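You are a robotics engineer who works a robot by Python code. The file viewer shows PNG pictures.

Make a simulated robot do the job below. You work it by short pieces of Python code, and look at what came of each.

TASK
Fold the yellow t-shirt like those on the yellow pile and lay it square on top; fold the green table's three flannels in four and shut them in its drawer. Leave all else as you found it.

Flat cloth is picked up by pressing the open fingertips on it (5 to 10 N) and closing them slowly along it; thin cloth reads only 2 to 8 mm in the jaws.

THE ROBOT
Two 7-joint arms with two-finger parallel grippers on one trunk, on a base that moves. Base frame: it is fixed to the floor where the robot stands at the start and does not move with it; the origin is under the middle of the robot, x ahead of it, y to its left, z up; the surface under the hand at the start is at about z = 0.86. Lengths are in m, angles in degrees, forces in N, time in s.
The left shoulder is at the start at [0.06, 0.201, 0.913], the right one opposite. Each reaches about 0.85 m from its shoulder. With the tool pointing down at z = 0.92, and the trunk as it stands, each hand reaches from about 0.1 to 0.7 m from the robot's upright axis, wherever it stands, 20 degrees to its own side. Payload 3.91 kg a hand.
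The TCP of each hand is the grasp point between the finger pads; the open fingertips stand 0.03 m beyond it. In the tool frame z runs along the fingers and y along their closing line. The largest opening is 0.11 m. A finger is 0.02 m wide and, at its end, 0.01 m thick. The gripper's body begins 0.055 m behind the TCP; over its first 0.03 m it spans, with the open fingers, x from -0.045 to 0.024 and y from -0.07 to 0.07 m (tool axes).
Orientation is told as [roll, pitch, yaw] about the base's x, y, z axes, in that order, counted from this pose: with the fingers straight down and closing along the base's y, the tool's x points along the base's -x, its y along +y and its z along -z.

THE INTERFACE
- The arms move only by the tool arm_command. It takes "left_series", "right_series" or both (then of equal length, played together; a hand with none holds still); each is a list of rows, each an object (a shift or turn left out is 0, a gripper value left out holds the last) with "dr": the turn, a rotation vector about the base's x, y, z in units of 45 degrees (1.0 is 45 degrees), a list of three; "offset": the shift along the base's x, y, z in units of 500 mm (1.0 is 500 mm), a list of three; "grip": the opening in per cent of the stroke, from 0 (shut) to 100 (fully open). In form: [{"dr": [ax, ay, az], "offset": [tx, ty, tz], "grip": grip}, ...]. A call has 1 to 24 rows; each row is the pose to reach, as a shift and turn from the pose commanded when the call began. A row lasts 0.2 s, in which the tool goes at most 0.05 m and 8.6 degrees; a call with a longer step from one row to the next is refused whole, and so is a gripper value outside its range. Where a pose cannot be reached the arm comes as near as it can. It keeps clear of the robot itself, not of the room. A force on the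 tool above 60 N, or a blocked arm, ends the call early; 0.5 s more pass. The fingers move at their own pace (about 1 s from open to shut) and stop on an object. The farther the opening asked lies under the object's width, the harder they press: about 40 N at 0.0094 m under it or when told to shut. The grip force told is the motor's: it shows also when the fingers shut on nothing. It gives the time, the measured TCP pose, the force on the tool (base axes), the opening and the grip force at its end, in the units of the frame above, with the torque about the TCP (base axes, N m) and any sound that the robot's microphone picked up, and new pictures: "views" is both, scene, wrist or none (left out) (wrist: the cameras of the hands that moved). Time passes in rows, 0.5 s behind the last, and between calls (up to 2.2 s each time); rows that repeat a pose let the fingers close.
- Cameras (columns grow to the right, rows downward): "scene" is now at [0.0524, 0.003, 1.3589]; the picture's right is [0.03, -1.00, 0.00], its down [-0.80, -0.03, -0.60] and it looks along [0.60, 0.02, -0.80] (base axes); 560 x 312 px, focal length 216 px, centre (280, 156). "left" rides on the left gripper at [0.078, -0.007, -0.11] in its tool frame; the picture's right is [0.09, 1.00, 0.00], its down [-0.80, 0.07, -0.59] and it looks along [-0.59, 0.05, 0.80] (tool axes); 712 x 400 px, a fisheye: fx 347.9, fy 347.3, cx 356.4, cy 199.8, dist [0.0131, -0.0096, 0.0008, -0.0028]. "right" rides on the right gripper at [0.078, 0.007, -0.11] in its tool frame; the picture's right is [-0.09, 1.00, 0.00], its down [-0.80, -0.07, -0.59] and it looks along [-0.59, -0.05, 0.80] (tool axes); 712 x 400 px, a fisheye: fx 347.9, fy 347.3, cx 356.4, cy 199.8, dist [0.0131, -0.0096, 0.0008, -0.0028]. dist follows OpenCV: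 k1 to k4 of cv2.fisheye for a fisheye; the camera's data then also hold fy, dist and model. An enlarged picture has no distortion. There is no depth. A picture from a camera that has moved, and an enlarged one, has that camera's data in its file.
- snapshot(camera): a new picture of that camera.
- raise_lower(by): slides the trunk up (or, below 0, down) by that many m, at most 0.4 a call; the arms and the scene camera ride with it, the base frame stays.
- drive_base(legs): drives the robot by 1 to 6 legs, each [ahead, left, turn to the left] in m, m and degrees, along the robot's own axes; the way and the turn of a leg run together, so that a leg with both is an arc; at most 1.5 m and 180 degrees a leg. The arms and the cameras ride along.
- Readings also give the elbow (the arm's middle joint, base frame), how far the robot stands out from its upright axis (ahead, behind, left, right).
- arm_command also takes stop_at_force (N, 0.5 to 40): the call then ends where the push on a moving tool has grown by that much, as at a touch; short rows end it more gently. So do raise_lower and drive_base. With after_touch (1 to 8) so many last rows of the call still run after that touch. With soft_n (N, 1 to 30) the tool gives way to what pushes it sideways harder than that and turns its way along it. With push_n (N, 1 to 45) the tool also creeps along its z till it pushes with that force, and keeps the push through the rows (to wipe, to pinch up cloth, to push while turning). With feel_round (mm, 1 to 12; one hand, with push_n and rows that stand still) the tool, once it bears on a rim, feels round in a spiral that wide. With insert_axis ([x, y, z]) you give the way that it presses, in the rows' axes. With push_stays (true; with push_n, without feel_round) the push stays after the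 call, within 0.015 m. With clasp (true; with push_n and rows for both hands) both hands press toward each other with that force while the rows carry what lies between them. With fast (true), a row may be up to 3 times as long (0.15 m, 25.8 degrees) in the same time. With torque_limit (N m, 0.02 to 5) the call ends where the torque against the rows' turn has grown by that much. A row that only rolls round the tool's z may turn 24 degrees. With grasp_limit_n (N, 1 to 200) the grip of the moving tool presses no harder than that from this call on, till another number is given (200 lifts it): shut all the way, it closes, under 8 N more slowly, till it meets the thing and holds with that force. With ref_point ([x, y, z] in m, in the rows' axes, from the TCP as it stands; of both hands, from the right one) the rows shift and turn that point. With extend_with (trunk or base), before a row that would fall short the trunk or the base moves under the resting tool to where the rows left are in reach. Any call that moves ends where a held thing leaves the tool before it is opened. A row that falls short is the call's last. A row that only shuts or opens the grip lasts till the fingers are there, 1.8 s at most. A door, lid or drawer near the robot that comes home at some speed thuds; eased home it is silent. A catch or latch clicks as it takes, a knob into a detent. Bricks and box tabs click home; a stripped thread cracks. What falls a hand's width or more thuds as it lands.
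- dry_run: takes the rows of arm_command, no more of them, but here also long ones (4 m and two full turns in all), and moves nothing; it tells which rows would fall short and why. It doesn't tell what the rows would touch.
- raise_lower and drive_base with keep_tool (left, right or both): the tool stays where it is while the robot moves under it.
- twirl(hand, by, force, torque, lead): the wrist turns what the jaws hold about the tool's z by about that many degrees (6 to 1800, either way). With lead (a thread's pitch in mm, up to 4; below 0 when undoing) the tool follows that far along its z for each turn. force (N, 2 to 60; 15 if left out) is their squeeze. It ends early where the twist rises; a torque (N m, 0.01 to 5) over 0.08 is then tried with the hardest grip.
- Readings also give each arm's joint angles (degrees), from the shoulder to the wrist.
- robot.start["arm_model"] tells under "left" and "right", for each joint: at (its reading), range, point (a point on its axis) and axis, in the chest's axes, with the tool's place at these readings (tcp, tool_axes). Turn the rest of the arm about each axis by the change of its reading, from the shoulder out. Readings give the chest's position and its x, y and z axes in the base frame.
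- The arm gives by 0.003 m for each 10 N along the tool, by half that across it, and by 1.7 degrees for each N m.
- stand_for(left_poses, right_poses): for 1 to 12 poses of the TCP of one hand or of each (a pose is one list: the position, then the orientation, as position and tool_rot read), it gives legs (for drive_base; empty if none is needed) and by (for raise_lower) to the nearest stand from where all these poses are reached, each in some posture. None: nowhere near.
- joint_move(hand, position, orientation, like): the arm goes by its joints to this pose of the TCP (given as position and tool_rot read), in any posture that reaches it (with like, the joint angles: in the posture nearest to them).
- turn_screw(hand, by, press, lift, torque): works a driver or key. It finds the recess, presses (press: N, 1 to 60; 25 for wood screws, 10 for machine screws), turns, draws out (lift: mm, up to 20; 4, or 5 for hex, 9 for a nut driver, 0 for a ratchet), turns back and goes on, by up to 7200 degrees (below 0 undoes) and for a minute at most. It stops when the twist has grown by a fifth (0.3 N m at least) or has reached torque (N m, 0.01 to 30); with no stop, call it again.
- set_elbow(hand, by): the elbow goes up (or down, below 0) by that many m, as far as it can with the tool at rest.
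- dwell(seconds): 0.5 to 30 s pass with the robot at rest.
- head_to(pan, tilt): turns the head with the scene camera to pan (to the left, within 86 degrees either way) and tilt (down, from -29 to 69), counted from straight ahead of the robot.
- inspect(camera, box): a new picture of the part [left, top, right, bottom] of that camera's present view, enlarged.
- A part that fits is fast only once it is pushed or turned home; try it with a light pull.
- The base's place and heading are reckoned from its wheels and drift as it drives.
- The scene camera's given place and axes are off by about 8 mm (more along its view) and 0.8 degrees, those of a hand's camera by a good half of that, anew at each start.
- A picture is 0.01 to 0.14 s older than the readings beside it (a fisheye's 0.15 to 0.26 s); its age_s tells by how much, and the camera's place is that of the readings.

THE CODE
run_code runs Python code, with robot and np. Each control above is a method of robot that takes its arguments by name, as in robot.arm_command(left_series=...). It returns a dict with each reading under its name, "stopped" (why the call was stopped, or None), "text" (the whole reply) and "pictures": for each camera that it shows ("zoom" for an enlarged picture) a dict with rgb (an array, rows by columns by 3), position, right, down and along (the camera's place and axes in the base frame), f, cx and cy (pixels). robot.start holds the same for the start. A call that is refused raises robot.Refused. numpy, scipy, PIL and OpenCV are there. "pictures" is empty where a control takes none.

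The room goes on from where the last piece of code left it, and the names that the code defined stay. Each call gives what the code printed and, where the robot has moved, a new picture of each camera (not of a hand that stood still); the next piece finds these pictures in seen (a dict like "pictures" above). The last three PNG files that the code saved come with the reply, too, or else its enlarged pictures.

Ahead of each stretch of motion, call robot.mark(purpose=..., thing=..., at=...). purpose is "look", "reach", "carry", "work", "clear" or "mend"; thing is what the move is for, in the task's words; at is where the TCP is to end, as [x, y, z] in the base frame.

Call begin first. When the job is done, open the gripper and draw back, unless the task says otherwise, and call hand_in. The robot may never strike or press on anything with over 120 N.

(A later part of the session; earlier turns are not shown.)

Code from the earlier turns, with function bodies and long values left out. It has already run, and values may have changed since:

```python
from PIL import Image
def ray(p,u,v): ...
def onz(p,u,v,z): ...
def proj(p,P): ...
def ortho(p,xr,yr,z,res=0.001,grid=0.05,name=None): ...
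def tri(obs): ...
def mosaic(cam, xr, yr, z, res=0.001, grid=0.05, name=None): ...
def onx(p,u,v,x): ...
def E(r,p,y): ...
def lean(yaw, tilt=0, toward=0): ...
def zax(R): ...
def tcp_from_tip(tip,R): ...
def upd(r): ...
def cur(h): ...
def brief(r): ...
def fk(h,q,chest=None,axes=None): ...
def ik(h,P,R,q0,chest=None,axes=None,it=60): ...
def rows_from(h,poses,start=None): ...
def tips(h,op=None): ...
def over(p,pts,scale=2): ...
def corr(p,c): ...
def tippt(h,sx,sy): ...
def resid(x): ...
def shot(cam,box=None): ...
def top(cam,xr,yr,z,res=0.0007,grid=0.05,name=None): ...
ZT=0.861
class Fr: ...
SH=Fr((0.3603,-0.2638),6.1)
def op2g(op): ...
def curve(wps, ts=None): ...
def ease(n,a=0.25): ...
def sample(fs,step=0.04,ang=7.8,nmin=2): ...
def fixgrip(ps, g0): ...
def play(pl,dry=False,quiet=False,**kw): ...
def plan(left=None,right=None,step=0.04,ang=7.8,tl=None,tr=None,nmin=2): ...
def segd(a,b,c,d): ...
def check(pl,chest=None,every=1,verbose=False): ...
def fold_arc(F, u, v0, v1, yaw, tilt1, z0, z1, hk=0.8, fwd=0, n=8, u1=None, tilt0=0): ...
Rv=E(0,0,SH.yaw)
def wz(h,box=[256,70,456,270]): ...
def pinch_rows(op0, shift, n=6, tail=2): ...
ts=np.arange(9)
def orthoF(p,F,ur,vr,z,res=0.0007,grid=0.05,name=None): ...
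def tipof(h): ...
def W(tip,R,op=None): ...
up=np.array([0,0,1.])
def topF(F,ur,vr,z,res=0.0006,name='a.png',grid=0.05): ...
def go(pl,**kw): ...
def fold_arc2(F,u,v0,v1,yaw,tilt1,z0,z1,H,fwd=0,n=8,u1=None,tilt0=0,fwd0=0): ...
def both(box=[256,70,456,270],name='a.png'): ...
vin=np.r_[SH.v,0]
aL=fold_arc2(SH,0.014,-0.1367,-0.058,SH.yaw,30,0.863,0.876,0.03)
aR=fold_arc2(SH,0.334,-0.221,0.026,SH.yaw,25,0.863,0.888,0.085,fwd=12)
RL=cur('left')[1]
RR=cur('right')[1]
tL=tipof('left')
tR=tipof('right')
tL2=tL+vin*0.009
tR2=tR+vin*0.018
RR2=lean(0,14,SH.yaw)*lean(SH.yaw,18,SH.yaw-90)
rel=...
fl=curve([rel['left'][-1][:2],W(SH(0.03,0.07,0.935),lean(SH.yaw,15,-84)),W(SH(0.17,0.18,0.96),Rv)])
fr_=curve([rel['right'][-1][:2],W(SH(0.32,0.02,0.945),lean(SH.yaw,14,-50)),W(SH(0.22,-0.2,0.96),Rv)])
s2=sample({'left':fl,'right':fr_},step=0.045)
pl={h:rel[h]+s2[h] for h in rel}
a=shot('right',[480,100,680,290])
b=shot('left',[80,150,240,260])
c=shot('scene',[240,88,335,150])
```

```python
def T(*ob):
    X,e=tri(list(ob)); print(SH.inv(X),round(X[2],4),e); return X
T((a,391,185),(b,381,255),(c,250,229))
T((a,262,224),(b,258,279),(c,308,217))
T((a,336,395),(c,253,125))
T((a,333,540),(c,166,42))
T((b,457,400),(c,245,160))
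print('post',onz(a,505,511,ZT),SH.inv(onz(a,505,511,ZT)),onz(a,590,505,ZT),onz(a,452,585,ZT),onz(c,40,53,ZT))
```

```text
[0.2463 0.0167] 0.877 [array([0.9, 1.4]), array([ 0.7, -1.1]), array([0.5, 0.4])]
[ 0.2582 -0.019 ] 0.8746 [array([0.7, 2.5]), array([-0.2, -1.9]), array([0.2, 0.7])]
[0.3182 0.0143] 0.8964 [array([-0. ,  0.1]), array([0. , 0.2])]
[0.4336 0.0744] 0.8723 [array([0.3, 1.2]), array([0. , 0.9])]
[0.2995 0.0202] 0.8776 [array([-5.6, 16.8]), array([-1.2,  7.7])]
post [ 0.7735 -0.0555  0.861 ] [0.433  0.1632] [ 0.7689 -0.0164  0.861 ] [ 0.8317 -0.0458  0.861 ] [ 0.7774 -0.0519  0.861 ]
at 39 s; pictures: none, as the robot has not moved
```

```python
def ori(F,yaw,fwd=0,side=0):
    # yaw relative to the frame; fingers lean fwd along +u and side along +v
    return lean(0,fwd,F.yaw)*lean(0,side,F.yaw+90)*E(0,0,F.yaw+yaw)
RL=ori(SH,-90,8,-8); RR=ori(SH,90,8,8)
pl=plan(left=[W(SH(0.02,0.085,0.915),ori(SH,-78,7,-7),0.032),W(SH(0.0115,0.066,0.876),RL,0.032)],right=[W(SH(0.02,-0.088,0.915),ori(SH,78,7,7),0.032),W(SH(0.0115,-0.069,0.876),RR,0.032)],step=0.045,tl=[0,0.78,1],tr=[0,0.78,1])
def half_arc(F,u0,u1,v,yaw,side,f0,f1,z0,z1,H,n=10,v1=None):
    out=[]; v1=v if v1 is None else v1
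    for k in range(1,n+1):
        s=k/n; w=0.6*s+0.4*(1-np.cos(np.pi*s))/2
        out.append(W(F(u0+(u1-u0)*w,v+(v1-v)*s,z0+(z1-z0)*s+H*np.sin(np.pi*s)),ori(F,yaw,f0+(f1-f0)*s,side)))
    return out
full={'left':pl['left']+[W(SH(-0.02,0.066,0.875),RL)]+half_arc(SH,-0.02,0.37,0.066,-90,-8,8,0,0.875,0.885,0.125),'right':pl['right']+[W(SH(-0.02,-0.069,0.875),RR)]+half_arc(SH,-0.02,0.37,-0.069,90,8,8,0,0.875,0.885,0.125)}
check(full,verbose=True); t=play(full,dry=True)
```

```text
0 [0.    1.194 0.465 0.    1.195 0.509 0.379] [ 30.  33.  76.  89. -45.  98.  47.] [ -8.  21.   3.  77. -21.  86.  11.]
1 [0.    1.194 0.456 0.    1.195 0.496 0.368] [ 31.  32.  78.  91. -45.  97.  45.] [ -9.  19.   4.  81. -21.  85.  10.]
2 [0.    1.194 0.443 0.    1.194 0.477 0.353] [ 32.  31.  80.  94. -44.  96.  42.] [ -9.  15.   5.  86. -21.  83.   7.]
3 [0.    1.192 0.427 0.    1.192 0.453 0.333] [ 34.  30.  84.  98. -43.  95.  39.] [-10.  11.   7.  92. -21.  81.   3.]
4 [0.    1.189 0.41  0.    1.189 0.428 0.312] [ 36.  29.  88. 102. -42.  93.  35.] [-11.   7.   9.  98. -20.  79.  -1.]
5 [0.    1.185 0.394 0.    1.186 0.406 0.292] [ 38.  29.  92. 105. -42.  92.  32.] [-12.   4.  10. 103. -20.  77.  -6.]
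6 [0.    1.181 0.38  0.    1.181 0.386 0.274] [ 38.  30.  96. 109. -42.  91.  28.] [-13.   1.  12. 107. -19.  76. -11.]
7 [0.    1.175 0.367 0.    1.176 0.367 0.257] [ 38.  31.  99. 111. -43.  90.  25.] [-14.  -2.  13. 111. -18.  74. -17.]
8 [0.    1.169 0.355 0.    1.17  0.351 0.241] [ 38.  33. 101. 114. -43.  90.  22.] [-15.  -4.  14. 115. -17.  72. -22.]
9 [0.    1.163 0.344 0.    1.163 0.337 0.227] [ 37.  34. 103. 116. -44.  89.  18.] [-16.  -5.  14. 118. -16.  70. -28.]
10 [0.    1.156 0.335 0.    1.156 0.325 0.213] [ 35.  36. 103. 118. -45.  88.  14.] [-17.  -6.  15. 120. -15.  68. -34.]
11 [0.    1.148 0.327 0.    1.148 0.315 0.2  ] [ 33.  38. 104. 120. -47.  88.  10.] [-18.  -7.  15. 122. -14.  66. -40.]
12 [0.    0.    0.319 0.    0.    0.306 0.188] [ 31.  40. 103. 121. -48.  86.   8.] [-19.  -6.  15. 124. -14.  64. -43.]
13 [0.    1.115 0.309 0.    0.    0.295 0.177] [ 30.  41. 101. 123. -50.  85.   7.] [-20.  -6.  15. 126. -15.  61. -45.]
14 [0.    1.112 0.302 0.    0.    0.286 0.169] [ 28.  42. 100. 125. -52.  84.   6.] [-20.  -5.  16. 128. -15.  59. -47.]
15 [0.    1.11  0.298 0.    0.    0.282 0.165] [ 28.  43.  99. 126. -53.  83.   5.] [-20.  -4.  16. 129. -16.  57. -48.]
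16 [0.    1.109 0.296 0.    0.    0.28  0.163] [ 27.  43.  99. 126. -53.  82.   5.] [-20.  -4.  16. 129. -16.  56. -48.]
17 [0.    1.119 0.277 0.    0.    0.259 0.163] [ 27.  41. 102. 130. -50.  81.  10.] [-22.  -9.  17. 133. -14.  57. -46.]
18 [0.    1.117 0.322 0.    0.    0.307 0.163] [ 27.  41. 103. 121. -48.  88.   3.] [-21.  -7.  16. 124. -13.  65. -49.]
19 [0.    1.182 0.37  0.    1.182 0.358 0.163] [ 26.  41. 102. 111. -48.  94.  -4.] [-20.  -3.  15. 113. -13.  71. -52.]
20 [0.    1.211 0.418 0.    1.211 0.408 0.163] [ 22.  43.  98. 100. -50.  99. -11.] [-19.   3.  14. 102. -14.  77. -55.]
21 [0.    1.23  0.462 0.    1.23  0.454 0.163] [ 18.  45.  93.  89. -53. 103. -18.] [-19.  10.  13.  91. -15.  81. -58.]
22 [0.    1.237 0.503 0.    1.237 0.496 0.163] [ 13.  48.  88.  79. -57. 106. -25.] [-18.  18.  12.  81. -16.  85. -61.]
23 [0.    1.232 0.537 0.    1.232 0.531 0.163] [  9.  52.  84.  69. -61. 107. -32.] [-16.  26.  11.  70. -17.  87. -64.]
24 [0.    1.216 0.566 0.    1.216 0.561 0.163] [  6.  56.  80.  59. -66. 108. -39.] [-15.  34.  10.  61. -18.  89. -66.]
25 [0.    1.189 0.589 0.    1.189 0.585 0.163] [  3.  61.  77.  50. -69. 107. -45.] [-14.  42.  10.  52. -18.  90. -69.]
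26 [0.    1.155 0.608 0.    1.155 0.604 0.163] [  0.  66.  74.  42. -73. 105. -51.] [-13.  50.   9.  43. -19.  90. -72.]
27 [0.    1.118 0.622 0.    1.118 0.619 0.163] [ -2.  70.  72.  34. -75. 103. -57.] [-12.  58.   9.  36. -19.  91. -74.]
n 28 L err/top/ext [0.0002 1.2371 0.6218] R [0.0002 1.2371 0.6185] arm gap 0.16283462019201309
dry: every row is in reach
at 39 s; pictures: scene
```

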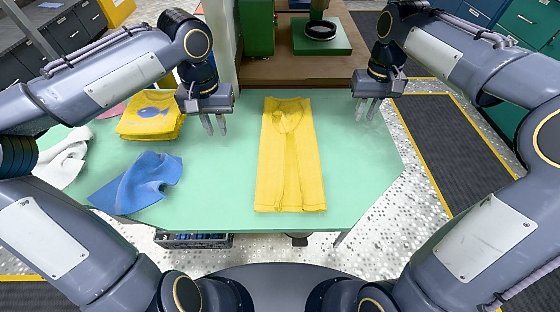

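```python
robot.mark(purpose='reach',thing='yellow t-shirt: hem corners',at=list(map(float,pl['left'][-1][0])))
r=go(pl)
a,b=both()
```

```text
dry: every row is in reach
t 42.9 stopped None base [0.0949, -0.2616, 5.2] chest z 0.9129
  left [0.3604, -0.1935, 0.906] [8.1, -8.1, -84.8] F [-0.1, 0.3, 0.4] open 0.0296 gf 0.0 elb [0.323, 0.144, 1.108] q [27.2, 43.2, 98.8, 126.1, -53.4, 82.5, 5.4]
  right [0.3749, -0.3363, 0.9055] [-8.3, -8.4, 97.2] F [0.0, -0.3, 0.5] open 0.0296 gf 0.0 elb [0.157, -0.585, 1.226] q [-20.5, -4.6, 14.9, 129.7, -15.5, 55.6, -48.6]
  > left joints allow a turn about the tool's z of: [190.0, -200.0]
  > right joints allow a turn about the tool's z of: [220.0, -120.0]
at 43 s; pictures: scene, right, left, a.png
```

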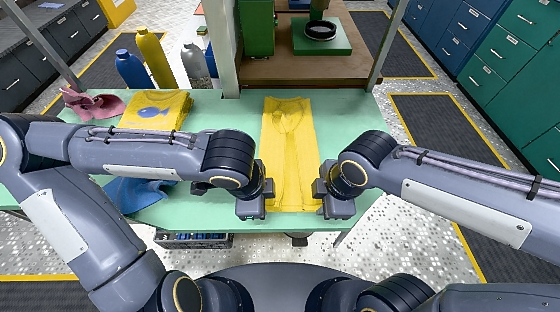

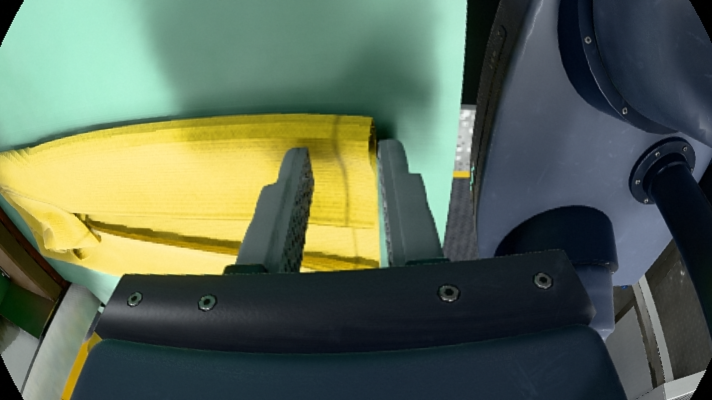

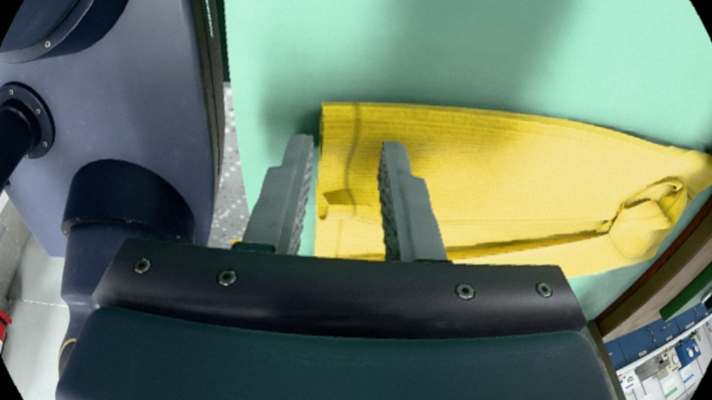

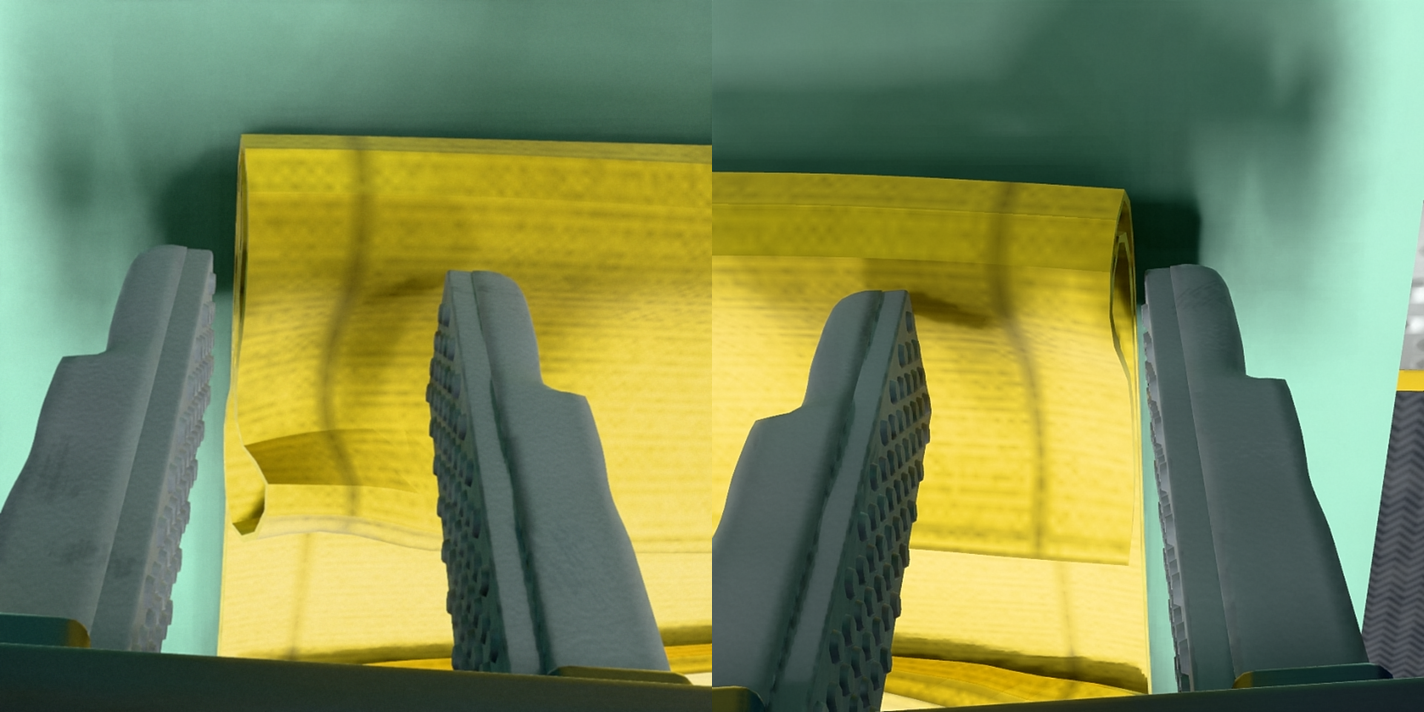

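```python
def pinch2(op0,inward,pre=(0,0,0),npre=5,n=5,k=1.0):
    pre=np.array(pre,float)
    rows=[{'offset':[float(x) for x in pre/0.5]} for _ in range(npre)]
    for d in pinch_rows(op0,np.array(inward)*k,n):
        d['offset']=[float(x) for x in np.array(d['offset'])+pre/0.5]; rows.append(d)
    return rows
uu=np.r_[SH.u,0]
robot.mark(purpose='work',thing='yellow t-shirt: pinch the hem',at=list(map(float,cur('left')[0]-[0,0,0.012])))
r=brief(robot.arm_command(left_series=pinch2(0.0296,uu,-0.002*uu),right_series=pinch2(0.0296,uu,-0.003*uu),push_n=7))
a,b=both()
```

```text
t 50.2 stopped None base [0.0949, -0.2616, 5.2] chest z 0.913
  left [0.3713, -0.1952, 0.8936] [8.0, -8.1, -85.1] F [-1.6, -0.2, 6.7] open 0.0041 gf 6.2 elb [0.329, 0.142, 1.104] q [26.4, 44.3, 95.0, 125.9, -55.9, 80.7, 4.3]
  right [0.3849, -0.3322, 0.8945] [-8.2, -8.2, 97.2] F [-1.5, -0.2, 6.9] open 0.0048 gf 5.2 elb [0.174, -0.577, 1.23] q [-19.8, -1.3, 14.5, 129.5, -17.2, 53.0, -48.1]
  > left joints allow a turn about the tool's z of: [190.0, -200.0]
  > right joints allow a turn about the tool's z of: [220.0, -120.0]
at 50 s; pictures: scene, right, left, a.png
```

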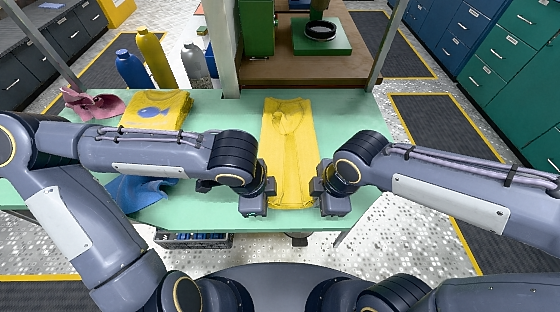

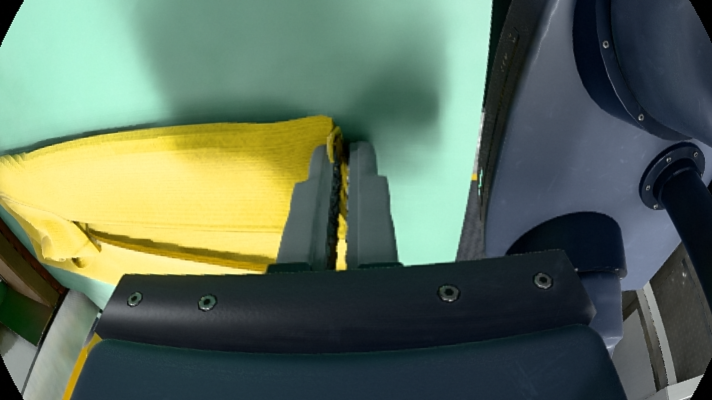

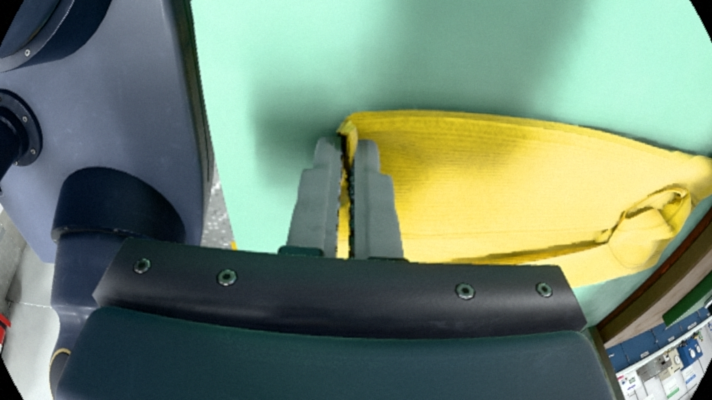

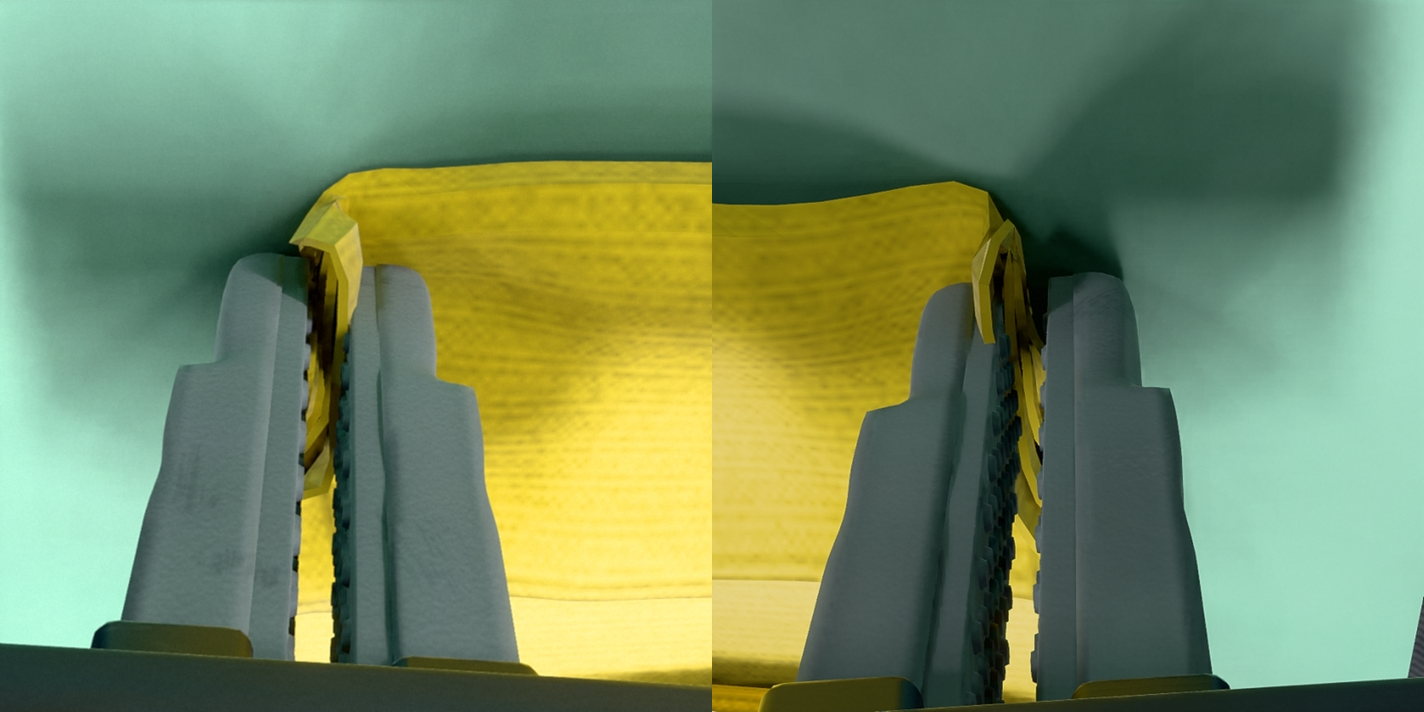

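```python
tL=SH.inv(tipof('left'));tR=SH.inv(tipof('right'));print(tL,tR,tipof('left'),tipof('right'))
vL,vR=tL[1],tR[1]
p1=plan(left=[W(SH(0.012,vL,0.871),RL),W(SH(-0.012,vL,0.874),RL)],right=[W(SH(0.012,vR,0.871),RR),W(SH(-0.012,vR,0.874),RR)],step=0.015)
aL=half_arc(SH,-0.012,0.372,vL,-90,-8,8,0,0.874,0.895,0.112,v1=vL-0.004); aR=half_arc(SH,-0.012,0.372,vR,90,8,8,0,0.874,0.895,0.112,v1=vR-0.002)
s2=sample({'left':curve([p1['left'][-1][:2]]+aL,np.arange(11)),'right':curve([p1['right'][-1][:2]]+aR,np.arange(11))},step=0.033)
pl={h:p1[h]+s2[h] for h in p1}
check(pl)
robot.mark(purpose='work',thing='yellow t-shirt: fold the hem up to the shoulders',at=list(map(float,aL[-1][0])))
r=go(pl)
a,b=both([156,0,556,400],'b.png')
Image.fromarray(np.hstack([orthoF(shot(h),SH,(0.1,0.5),(-0.15,0.15),0.868,res=0.0005) for h in('left','right')])).save('a.png')
```

```text
[0.0223 0.0628] [ 0.0214 -0.0663] [ 0.3758 -0.199   0.8642] [ 0.3886 -0.3275  0.8651]
n 22 L err/top/ext [0.0002 1.2282 0.6294] R [0.0002 1.2282 0.6246] arm gap 0.1549152048816873
dry: every row is in reach
t 55.7 stopped None base [0.095, -0.2616, 5.2] chest z 0.9126
  left [0.7242, -0.1601, 0.9228] [0.2, -7.9, -83.9] F [-0.5, -0.3, -0.1] open 0.0037 gf 5.4 elb [0.442, -0.011, 1.045] q [-5.2, 67.3, 60.1, 31.4, -64.2, 101.1, -58.5]
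  right [0.7389, -0.2972, 0.9225] [0.0, -8.1, 96.3] F [-0.9, 0.0, 0.4] open 0.0044 gf 4.6 elb [0.449, -0.44, 1.103] q [-12.0, 57.6, 8.7, 33.9, -18.8, 92.2, -74.4]
  > left joints allow a turn about the tool's z of: [110.0, -230.0]
  > right joints allow a turn about the tool's z of: [260.0, -100.0]
at 56 s; pictures: scene, right, left, b.png, a.png
```

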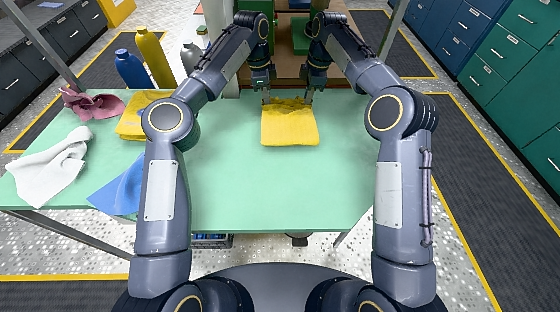

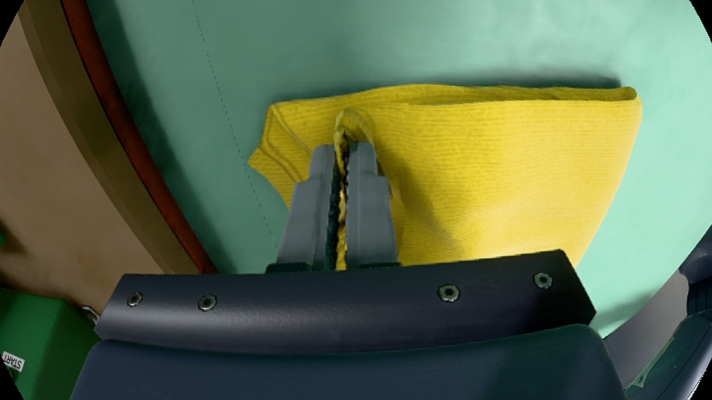

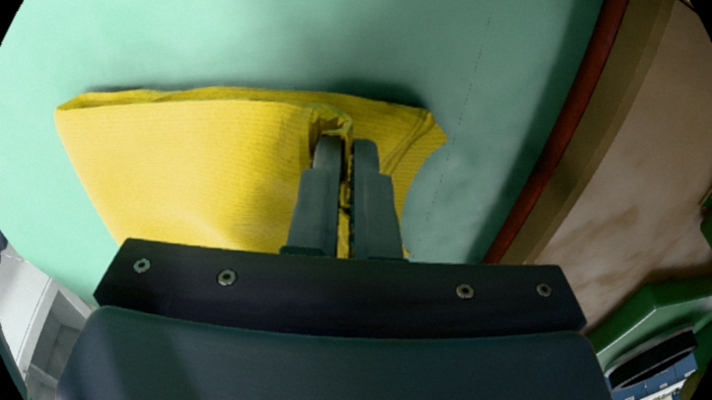

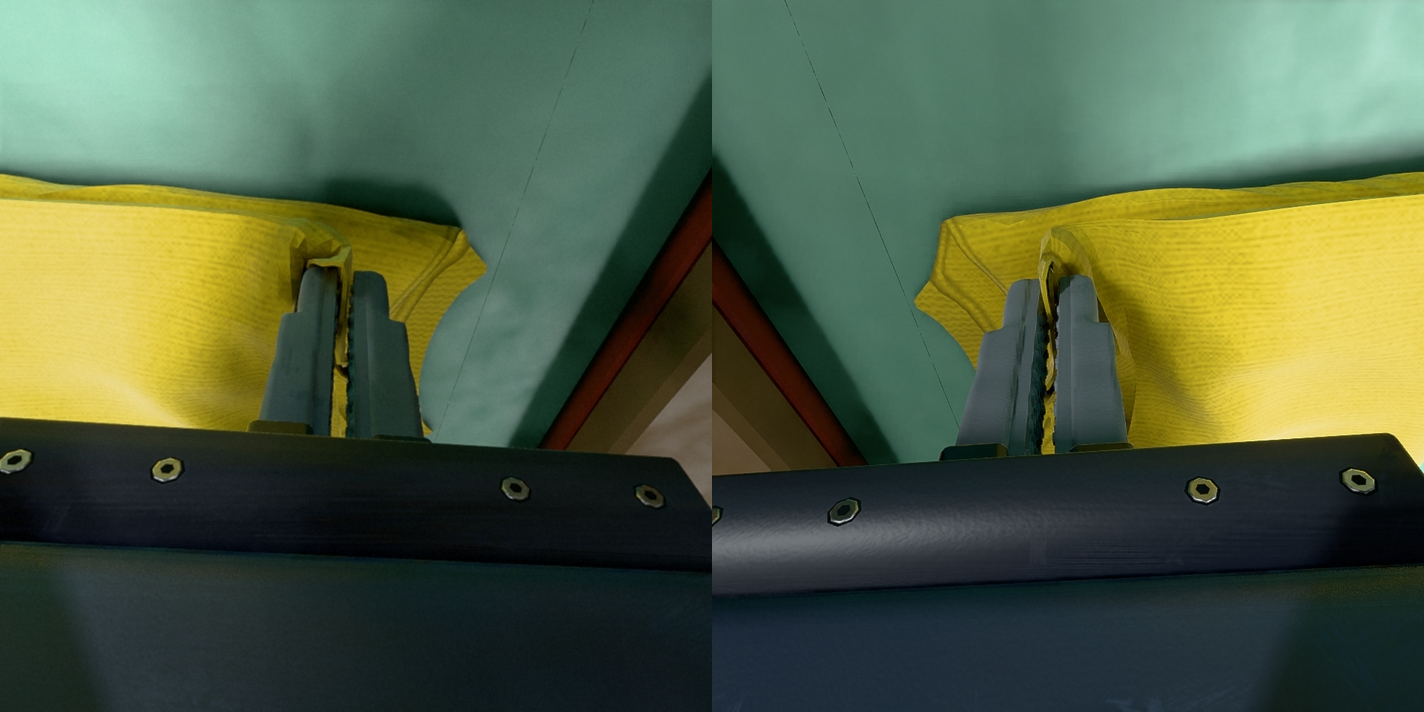

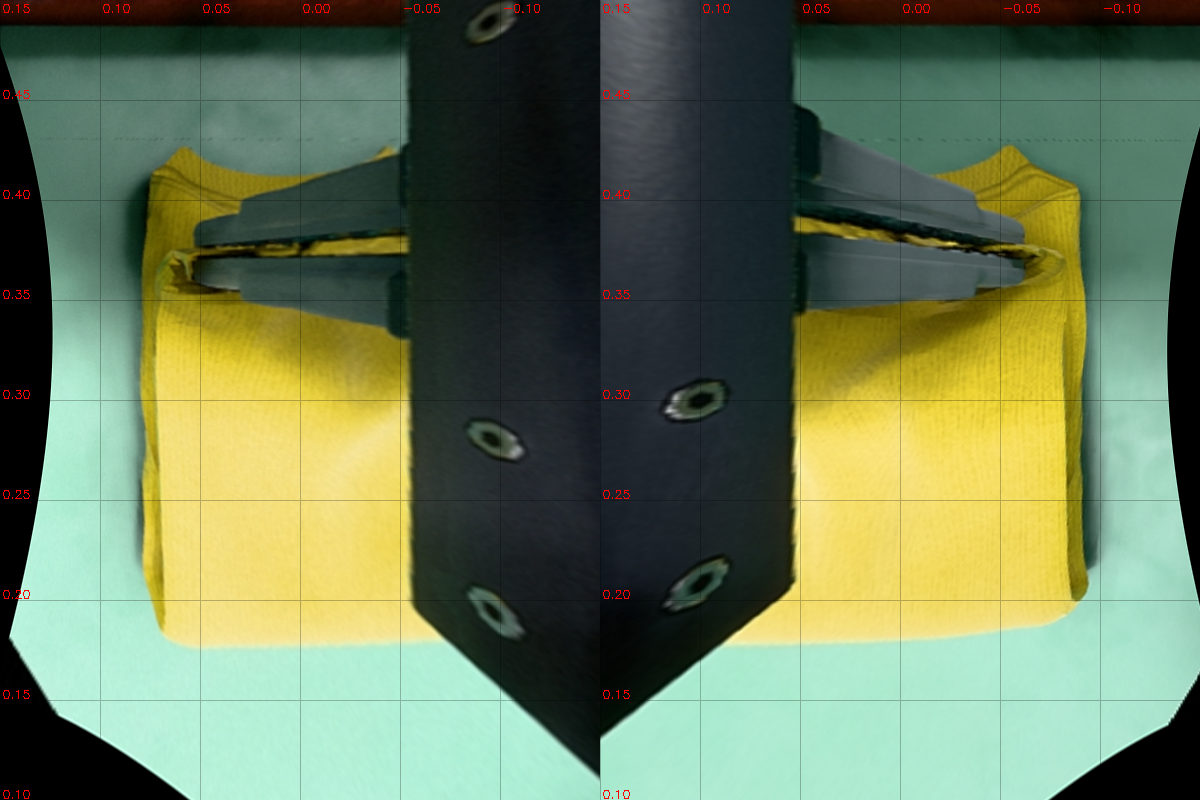

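```python
vL2,vR2=vL-0.004,vR-0.002
def seqL(v,yaw,side):
    o=lambda f:ori(SH,yaw,f,side)
    return [W(SH(0.378,v,0.893),o(1.5)),W(SH(0.386,v,0.889),o(3.5)),W(SH(0.391,v,0.886),o(5)),W(SH(0.391,v,0.886),o(5),0.022),W(SH(0.391,v,0.886),o(5)),W(SH(0.397,v,0.886),o(6.5)),W(SH(0.407,v,0.887),o(9)),W(SH(0.414,v,0.893),o(11)),W(SH(0.412,v,0.912),o(12))]
rel={'left':seqL(vL2,-90,-8),'right':seqL(vR2,90,8)}
fl=curve([rel['left'][-1][:2],W(SH(0.37,0.075,0.95),ori(SH,-80,10,-6)),W(SH(0.16,0.17,0.96),ori(SH,-30))]); fr_=curve([rel['right'][-1][:2],W(SH(0.38,-0.08,0.945),ori(SH,90,10,6)),W(SH(0.25,-0.15,0.95),ori(SH,90))])
s2=sample({'left':fl,'right':fr_},step=0.045)
pl={h:rel[h]+s2[h] for h in rel}
check(pl)
robot.mark(purpose='clear',thing='yellow t-shirt',at=list(map(float,pl['right'][-1][0])))
r=go(pl)
q=topF(SH,(0.1,0.5),(-0.2,0.2),0.875,res=0.0005)
```

```text
n 20 L err/top/ext [0.0002 1.195  0.6268] R [0.0002 1.185  0.6223] arm gap 0.15491520488168722
dry: every row is in reach
t 65.0 stopped None base [0.095, -0.2616, 5.2] chest z 0.9128
  left [0.5009, -0.0778, 0.9898] [-0.1, -0.1, -24.0] F [-0.2, 0.0, 0.2] open 0.0218 gf 0.0 elb [0.262, 0.124, 1.168] q [26.4, 28.2, 69.3, 89.6, -40.8, 94.9, 16.4]
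  right [0.6239, -0.3861, 0.9797] [0.0, -0.1, 95.9] F [-0.1, -0.1, 0.5] open 0.0224 gf 0.2 elb [0.338, -0.514, 1.202] q [-11.4, 29.1, 5.8, 70.1, -22.0, 87.0, -71.7]
  > left joints allow a turn about the tool's z of: [200.0, -170.0]
  > right joints allow a turn about the tool's z of: [290.0, -110.0]
at 65 s; pictures: scene, right, left, a.png
```

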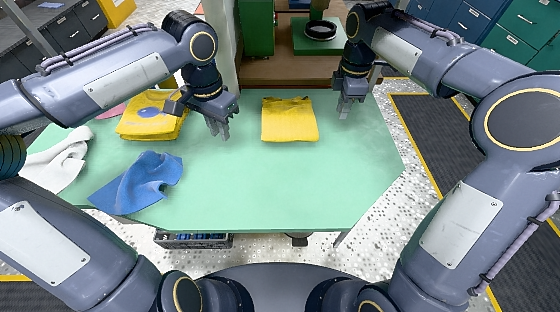

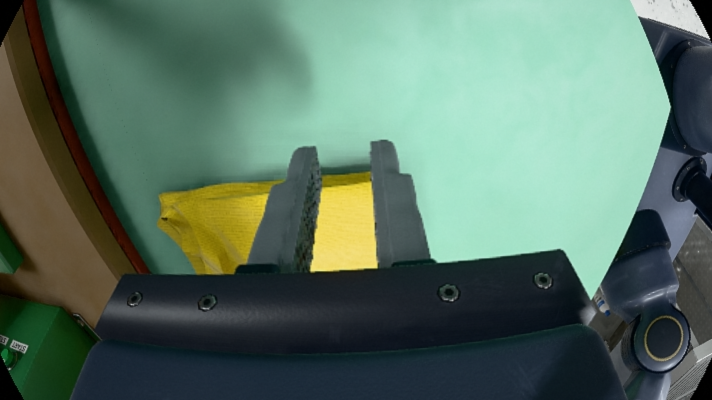

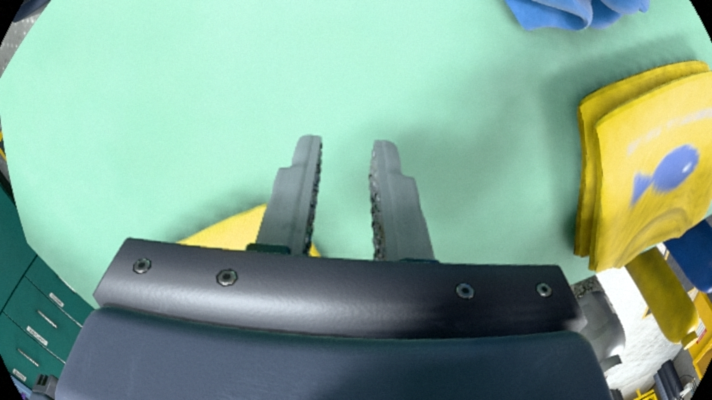

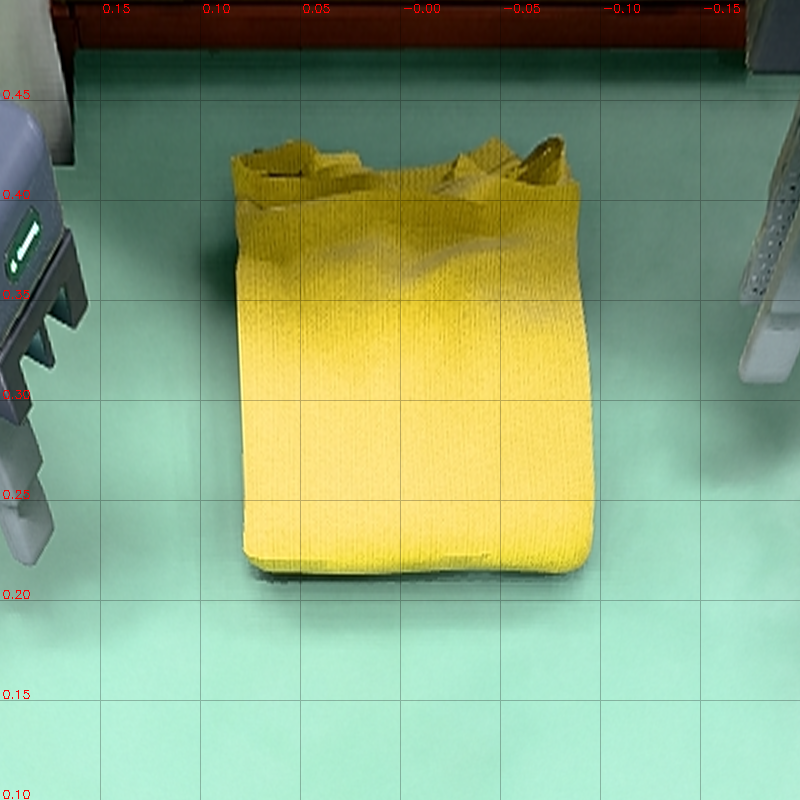

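```python
c=shot('scene',[243,90,335,146]); a=shot('right',[140,150,290,290]); 
```

```text
at 65 s; pictures: 115_zoom.png, 116_zoom.png
```

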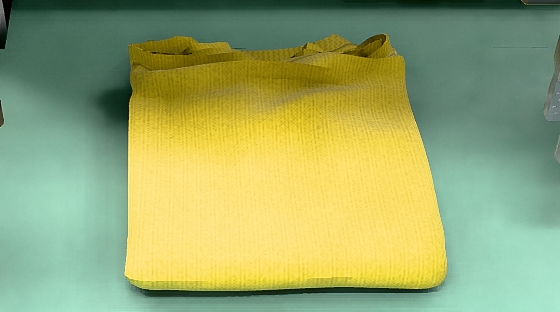

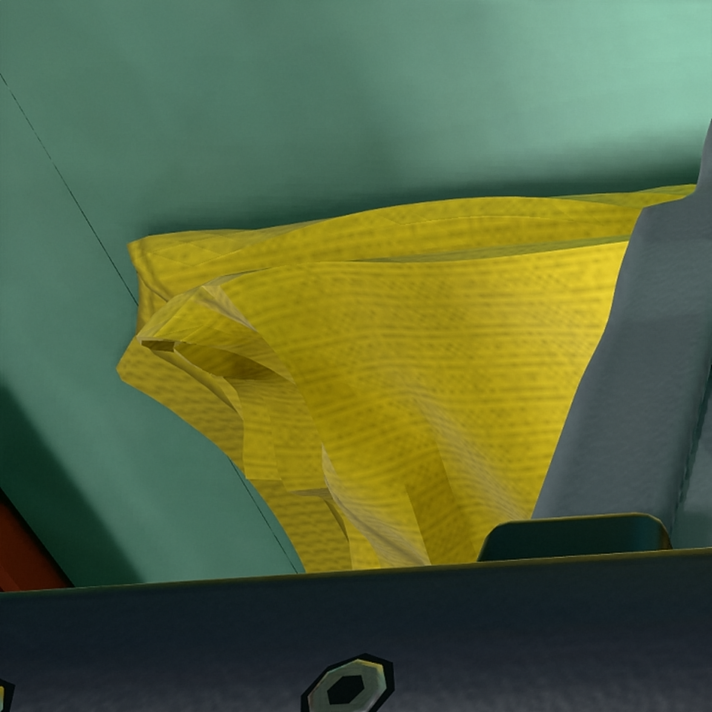

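```python
T((a,138,340),(c,386,35))
T((a,203,286),(c,404,57))
print(SH.inv(onz(a,128,243,0.867)),SH.inv(onz(a,117,372,0.864)))
T((a,243,478),(c,308,43))
print(SH.inv(onz(c,130,290,0.863)),SH.inv(onz(c,290,294,0.863)),SH.inv(onz(c,440,287,0.863)))
```

```text
[ 0.4134 -0.0777] 0.8869 [array([-4.8,  4. ]), array([0.4, 1.6])]
[ 0.3966 -0.0876] 0.8837 [array([-2.1,  1.8]), array([0.2, 0.7])]
[ 0.4197 -0.0886] [ 0.4412 -0.0532]
[ 0.4175 -0.0297] 0.8773 [array([-5.3,  4.9]), array([0.5, 2.2])]
[0.2248 0.0764] [ 0.2214 -0.0108] [ 0.2259 -0.093 ]
at 65 s; pictures: none, as the robot has not moved
```

```python
c0=(0.320,-0.007)
pl=plan(right=[W(SH(0.31,-0.025,0.925),ori(SH,10),0.11),W(SH(c0[0],c0[1],0.897),ori(SH,0),0.11)],step=0.045,tr=[0,0.82,1])
check(pl)
robot.mark(purpose='reach',thing='yellow t-shirt: middle of the folded packet',at=list(map(float,SH(c0[0],c0[1],0.905))))
r=go(pl)
if r: r=brief(robot.arm_command(right_series=[{'offset':[0,0,0]}]*9,push_n=4))
q=topF(SH,(0.1,0.5),(-0.2,0.2),0.875,res=0.0005)
```

```text
n 16 L err/top/ext [0.     1.1948 0.4624] R [0.0001 1.1847 0.5963] arm gap 0.22527177275979368
dry: every row is in reach
t 68.8 stopped None base [0.095, -0.2616, 5.2] chest z 0.9128
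  left [0.501, -0.0773, 0.9901] [-0.1, -0.1, -23.9] F [-0.1, 0.0, 0.5] open 0.0218 gf 0.0 elb [0.2621, 0.123, 1.169] q [26.3, 28.2, 69.3, 89.6, -40.7, 95.0, 16.5]
  right [0.6798, -0.2364, 0.9275] [-0.1, 0.3, 6.4] F [0.2, 0.1, 0.2] open 0.1091 gf 0.1 elb [0.404, -0.386, 1.146] q [-28.2, 53.5, -9.1, 46.8, -11.2, 88.0, 22.2]
  > right joints allow a turn about the tool's z of: [160.0, -210.0]
t 71.0 stopped None base [0.095, -0.2616, 5.2] chest z 0.9128
  left [0.501, -0.0773, 0.9901] [-0.1, -0.1, -23.9] F [-0.3, 0.0, 0.3] open 0.0218 gf 0.0 elb [0.2621, 0.123, 1.169] q [26.3, 28.2, 69.3, 89.6, -40.7, 95.0, 16.5]
  right [0.6798, -0.2359, 0.9138] [-0.1, 0.3, 6.4] F [0.2, -0.1, 0.8] open 0.1091 gf 0.1 elb [0.406, -0.3861, 1.145] q [-27.9, 53.7, -9.2, 48.8, -11.2, 85.8, 22.4]
  > right joints allow a turn about the tool's z of: [160.0, -210.0]
at 71 s; pictures: scene, right, a.png
```

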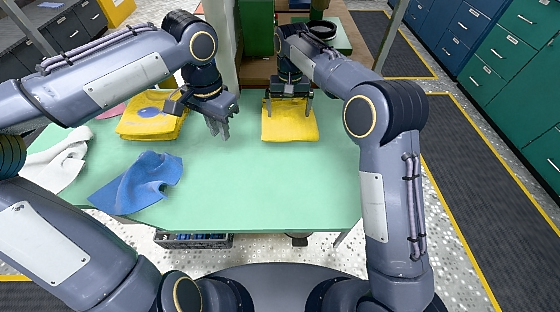

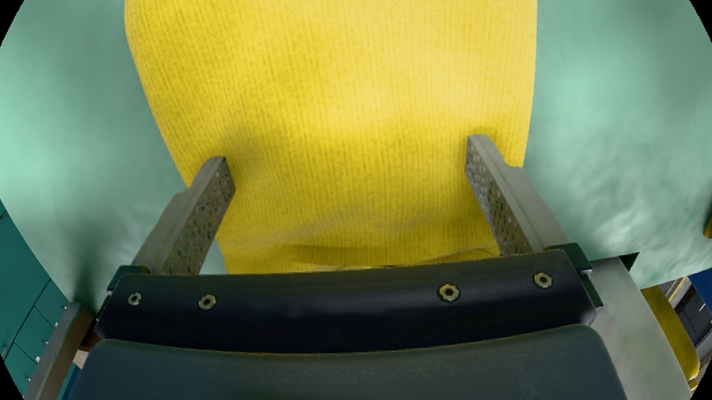

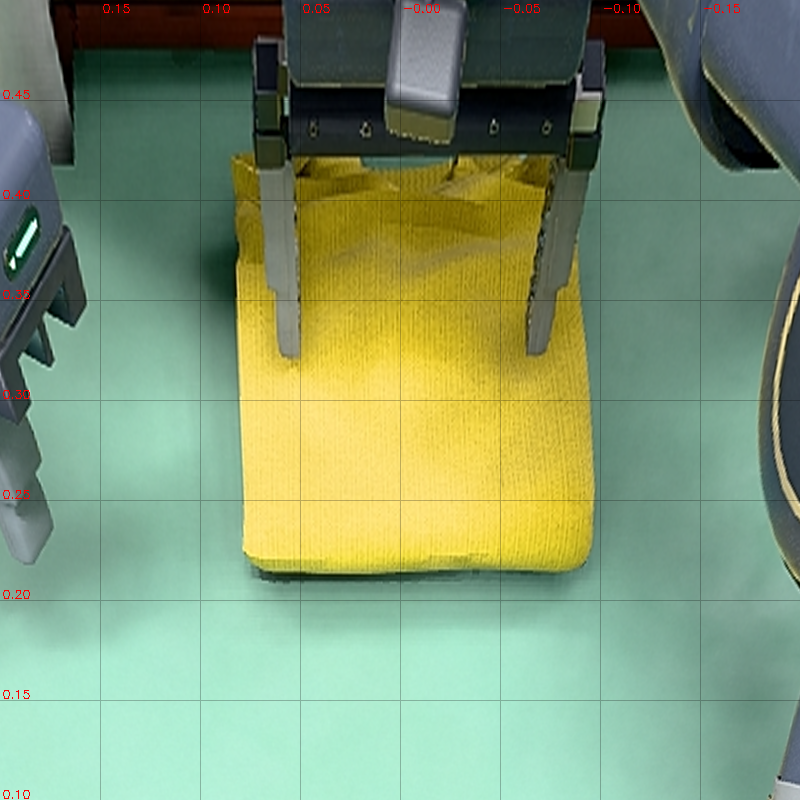

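```python
robot.mark(purpose='work',thing='yellow t-shirt: turn the packet half round',at=list(map(float,SH(0.26,-0.007,0.902))))
rows=[{'offset':[0,0,0]}]*9+[{'offset':[float(x) for x in -uu*0.015*s/0.5],'dr':[0,0,float(s)]} for s in ease(9)]
r=brief(robot.arm_command(right_series=rows,push_n=5))
print(r['right_moment'])
q=topF(SH,(0.1,0.5),(-0.2,0.2),0.875,res=0.0005)
```

```text
t 75.0 stopped None base [0.095, -0.2616, 5.2] chest z 0.9128
  left [0.5009, -0.0774, 0.9901] [-0.1, -0.1, -23.9] F [-0.1, 0.1, 0.4] open 0.0218 gf 0.1 elb [0.262, 0.123, 1.168] q [26.3, 28.2, 69.3, 89.5, -40.8, 95.0, 16.5]
  right [0.6652, -0.2386, 0.9022] [-0.1, 0.2, 51.1] F [0.1, -0.4, 4.5] open 0.1091 gf 0.0 elb [0.405, -0.408, 1.151] q [-24.7, 50.7, -0.7, 56.1, -18.0, 82.1, -17.8]
  > right joints allow a turn about the tool's z of: [210.0, -170.0]
[-0.04, -0.03, -0.08]
at 75 s; pictures: scene, right, a.png
```

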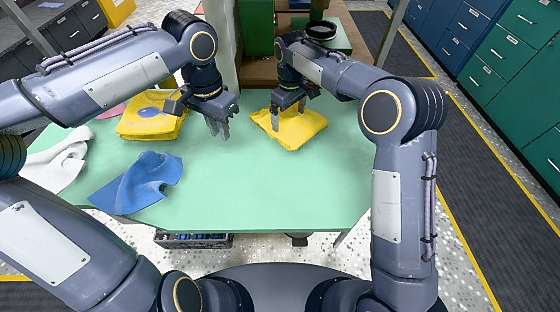

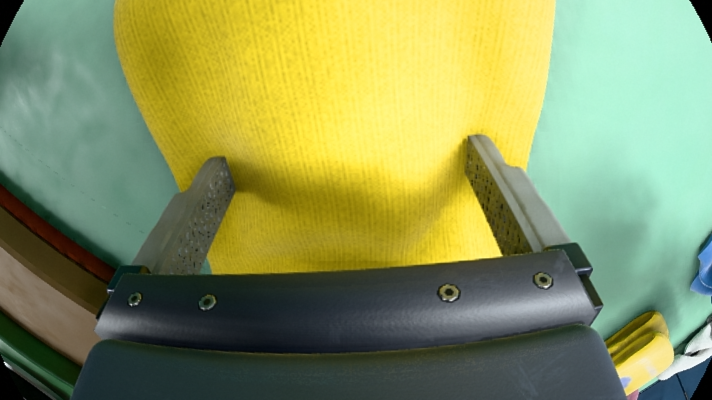

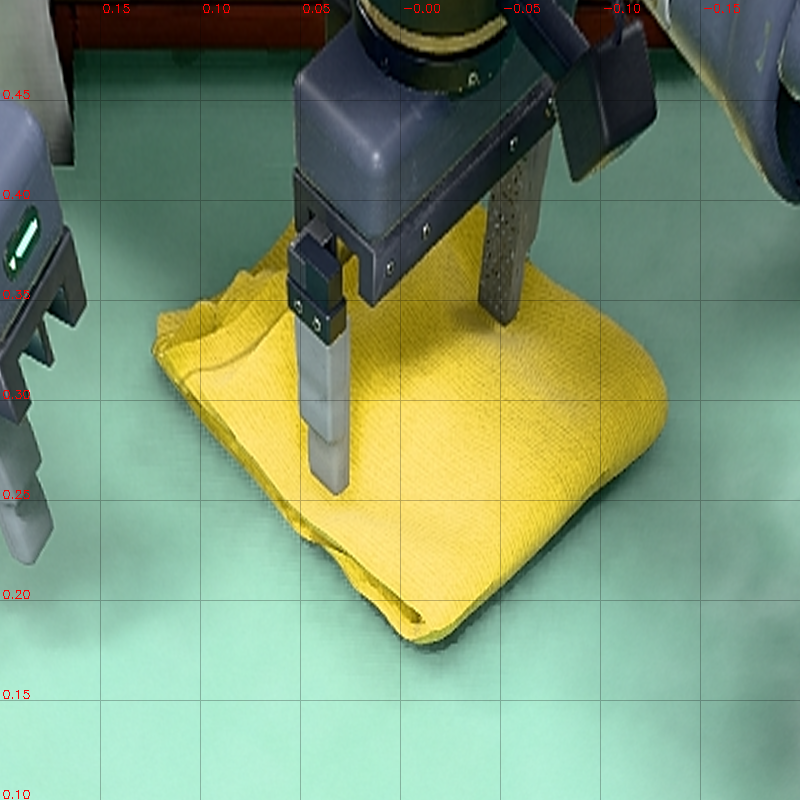

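```python
rows=[{'offset':[float(x) for x in -uu*0.04*s/0.5],'dr':[0,0,float(3*s)]} for s in ease(23,0.15)]
print(robot.dry_run(right_series=rows)['text'])
r=brief(robot.arm_command(right_series=rows,push_n=5))
q=topF(SH,(0.1,0.5),(-0.2,0.2),0.875,res=0.0005)
```

```text
every row is in reach
t 80.4 stopped None base [0.095, -0.2616, 5.2] chest z 0.9128
  left [0.501, -0.0775, 0.9901] [-0.1, -0.1, -23.9] F [-0.2, 0.1, 0.0] open 0.0218 gf 0.0 elb [0.262, 0.123, 1.168] q [26.3, 28.2, 69.3, 89.5, -40.8, 95.0, 16.5]
  right [0.6253, -0.2425, 0.9018] [-0.4, 0.2, -173.8] F [0.2, -0.3, 4.2] open 0.1091 gf 0.1 elb [0.411, -0.47, 1.15] q [-12.0, 46.1, 25.8, 68.7, -35.4, 81.7, -139.4]
  > right joints allow a turn about the tool's z of: [360.0, -40.0]
at 82 s; pictures: scene, right, a.png
```

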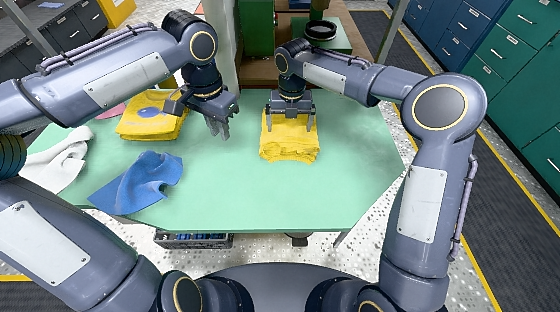

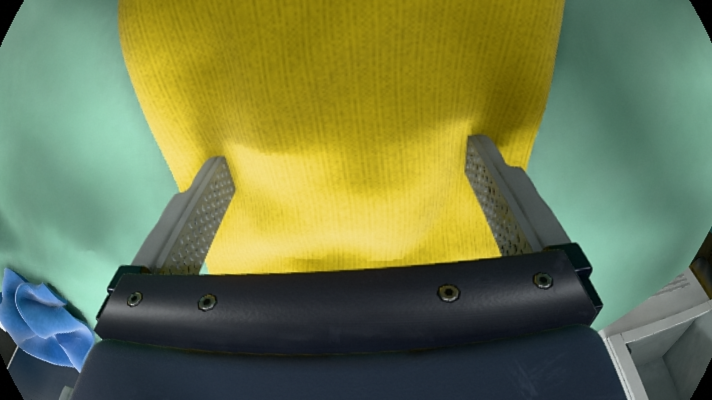

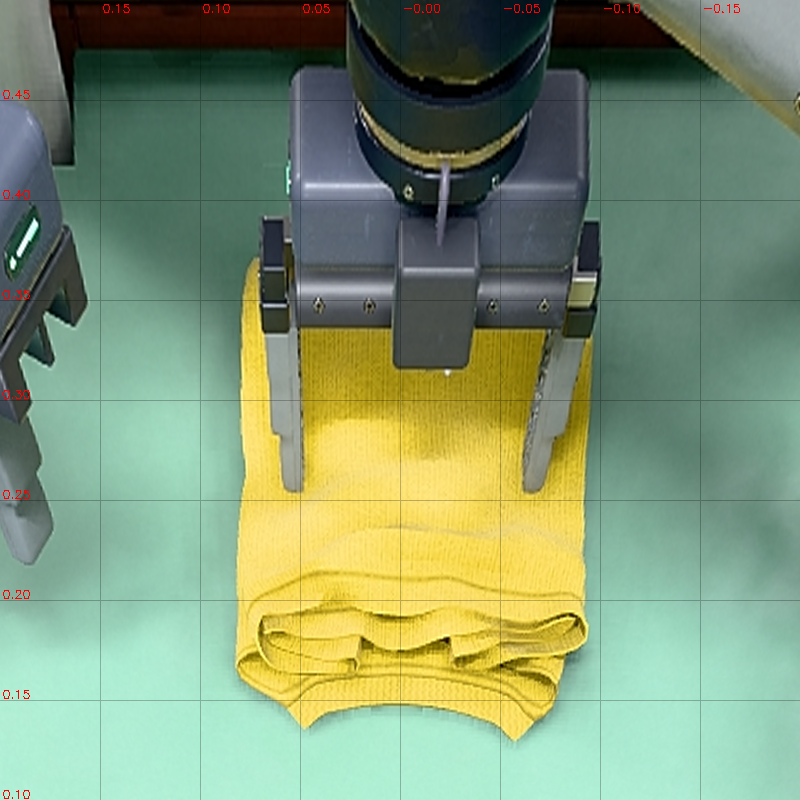

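```python
c=shot('scene',[243,122,335,174]); b=shot('left')
Image.fromarray(c['rgb']).resize((1120,624),Image.LANCZOS).save('a.png')
```

```text
at 83 s; pictures: a.png
```

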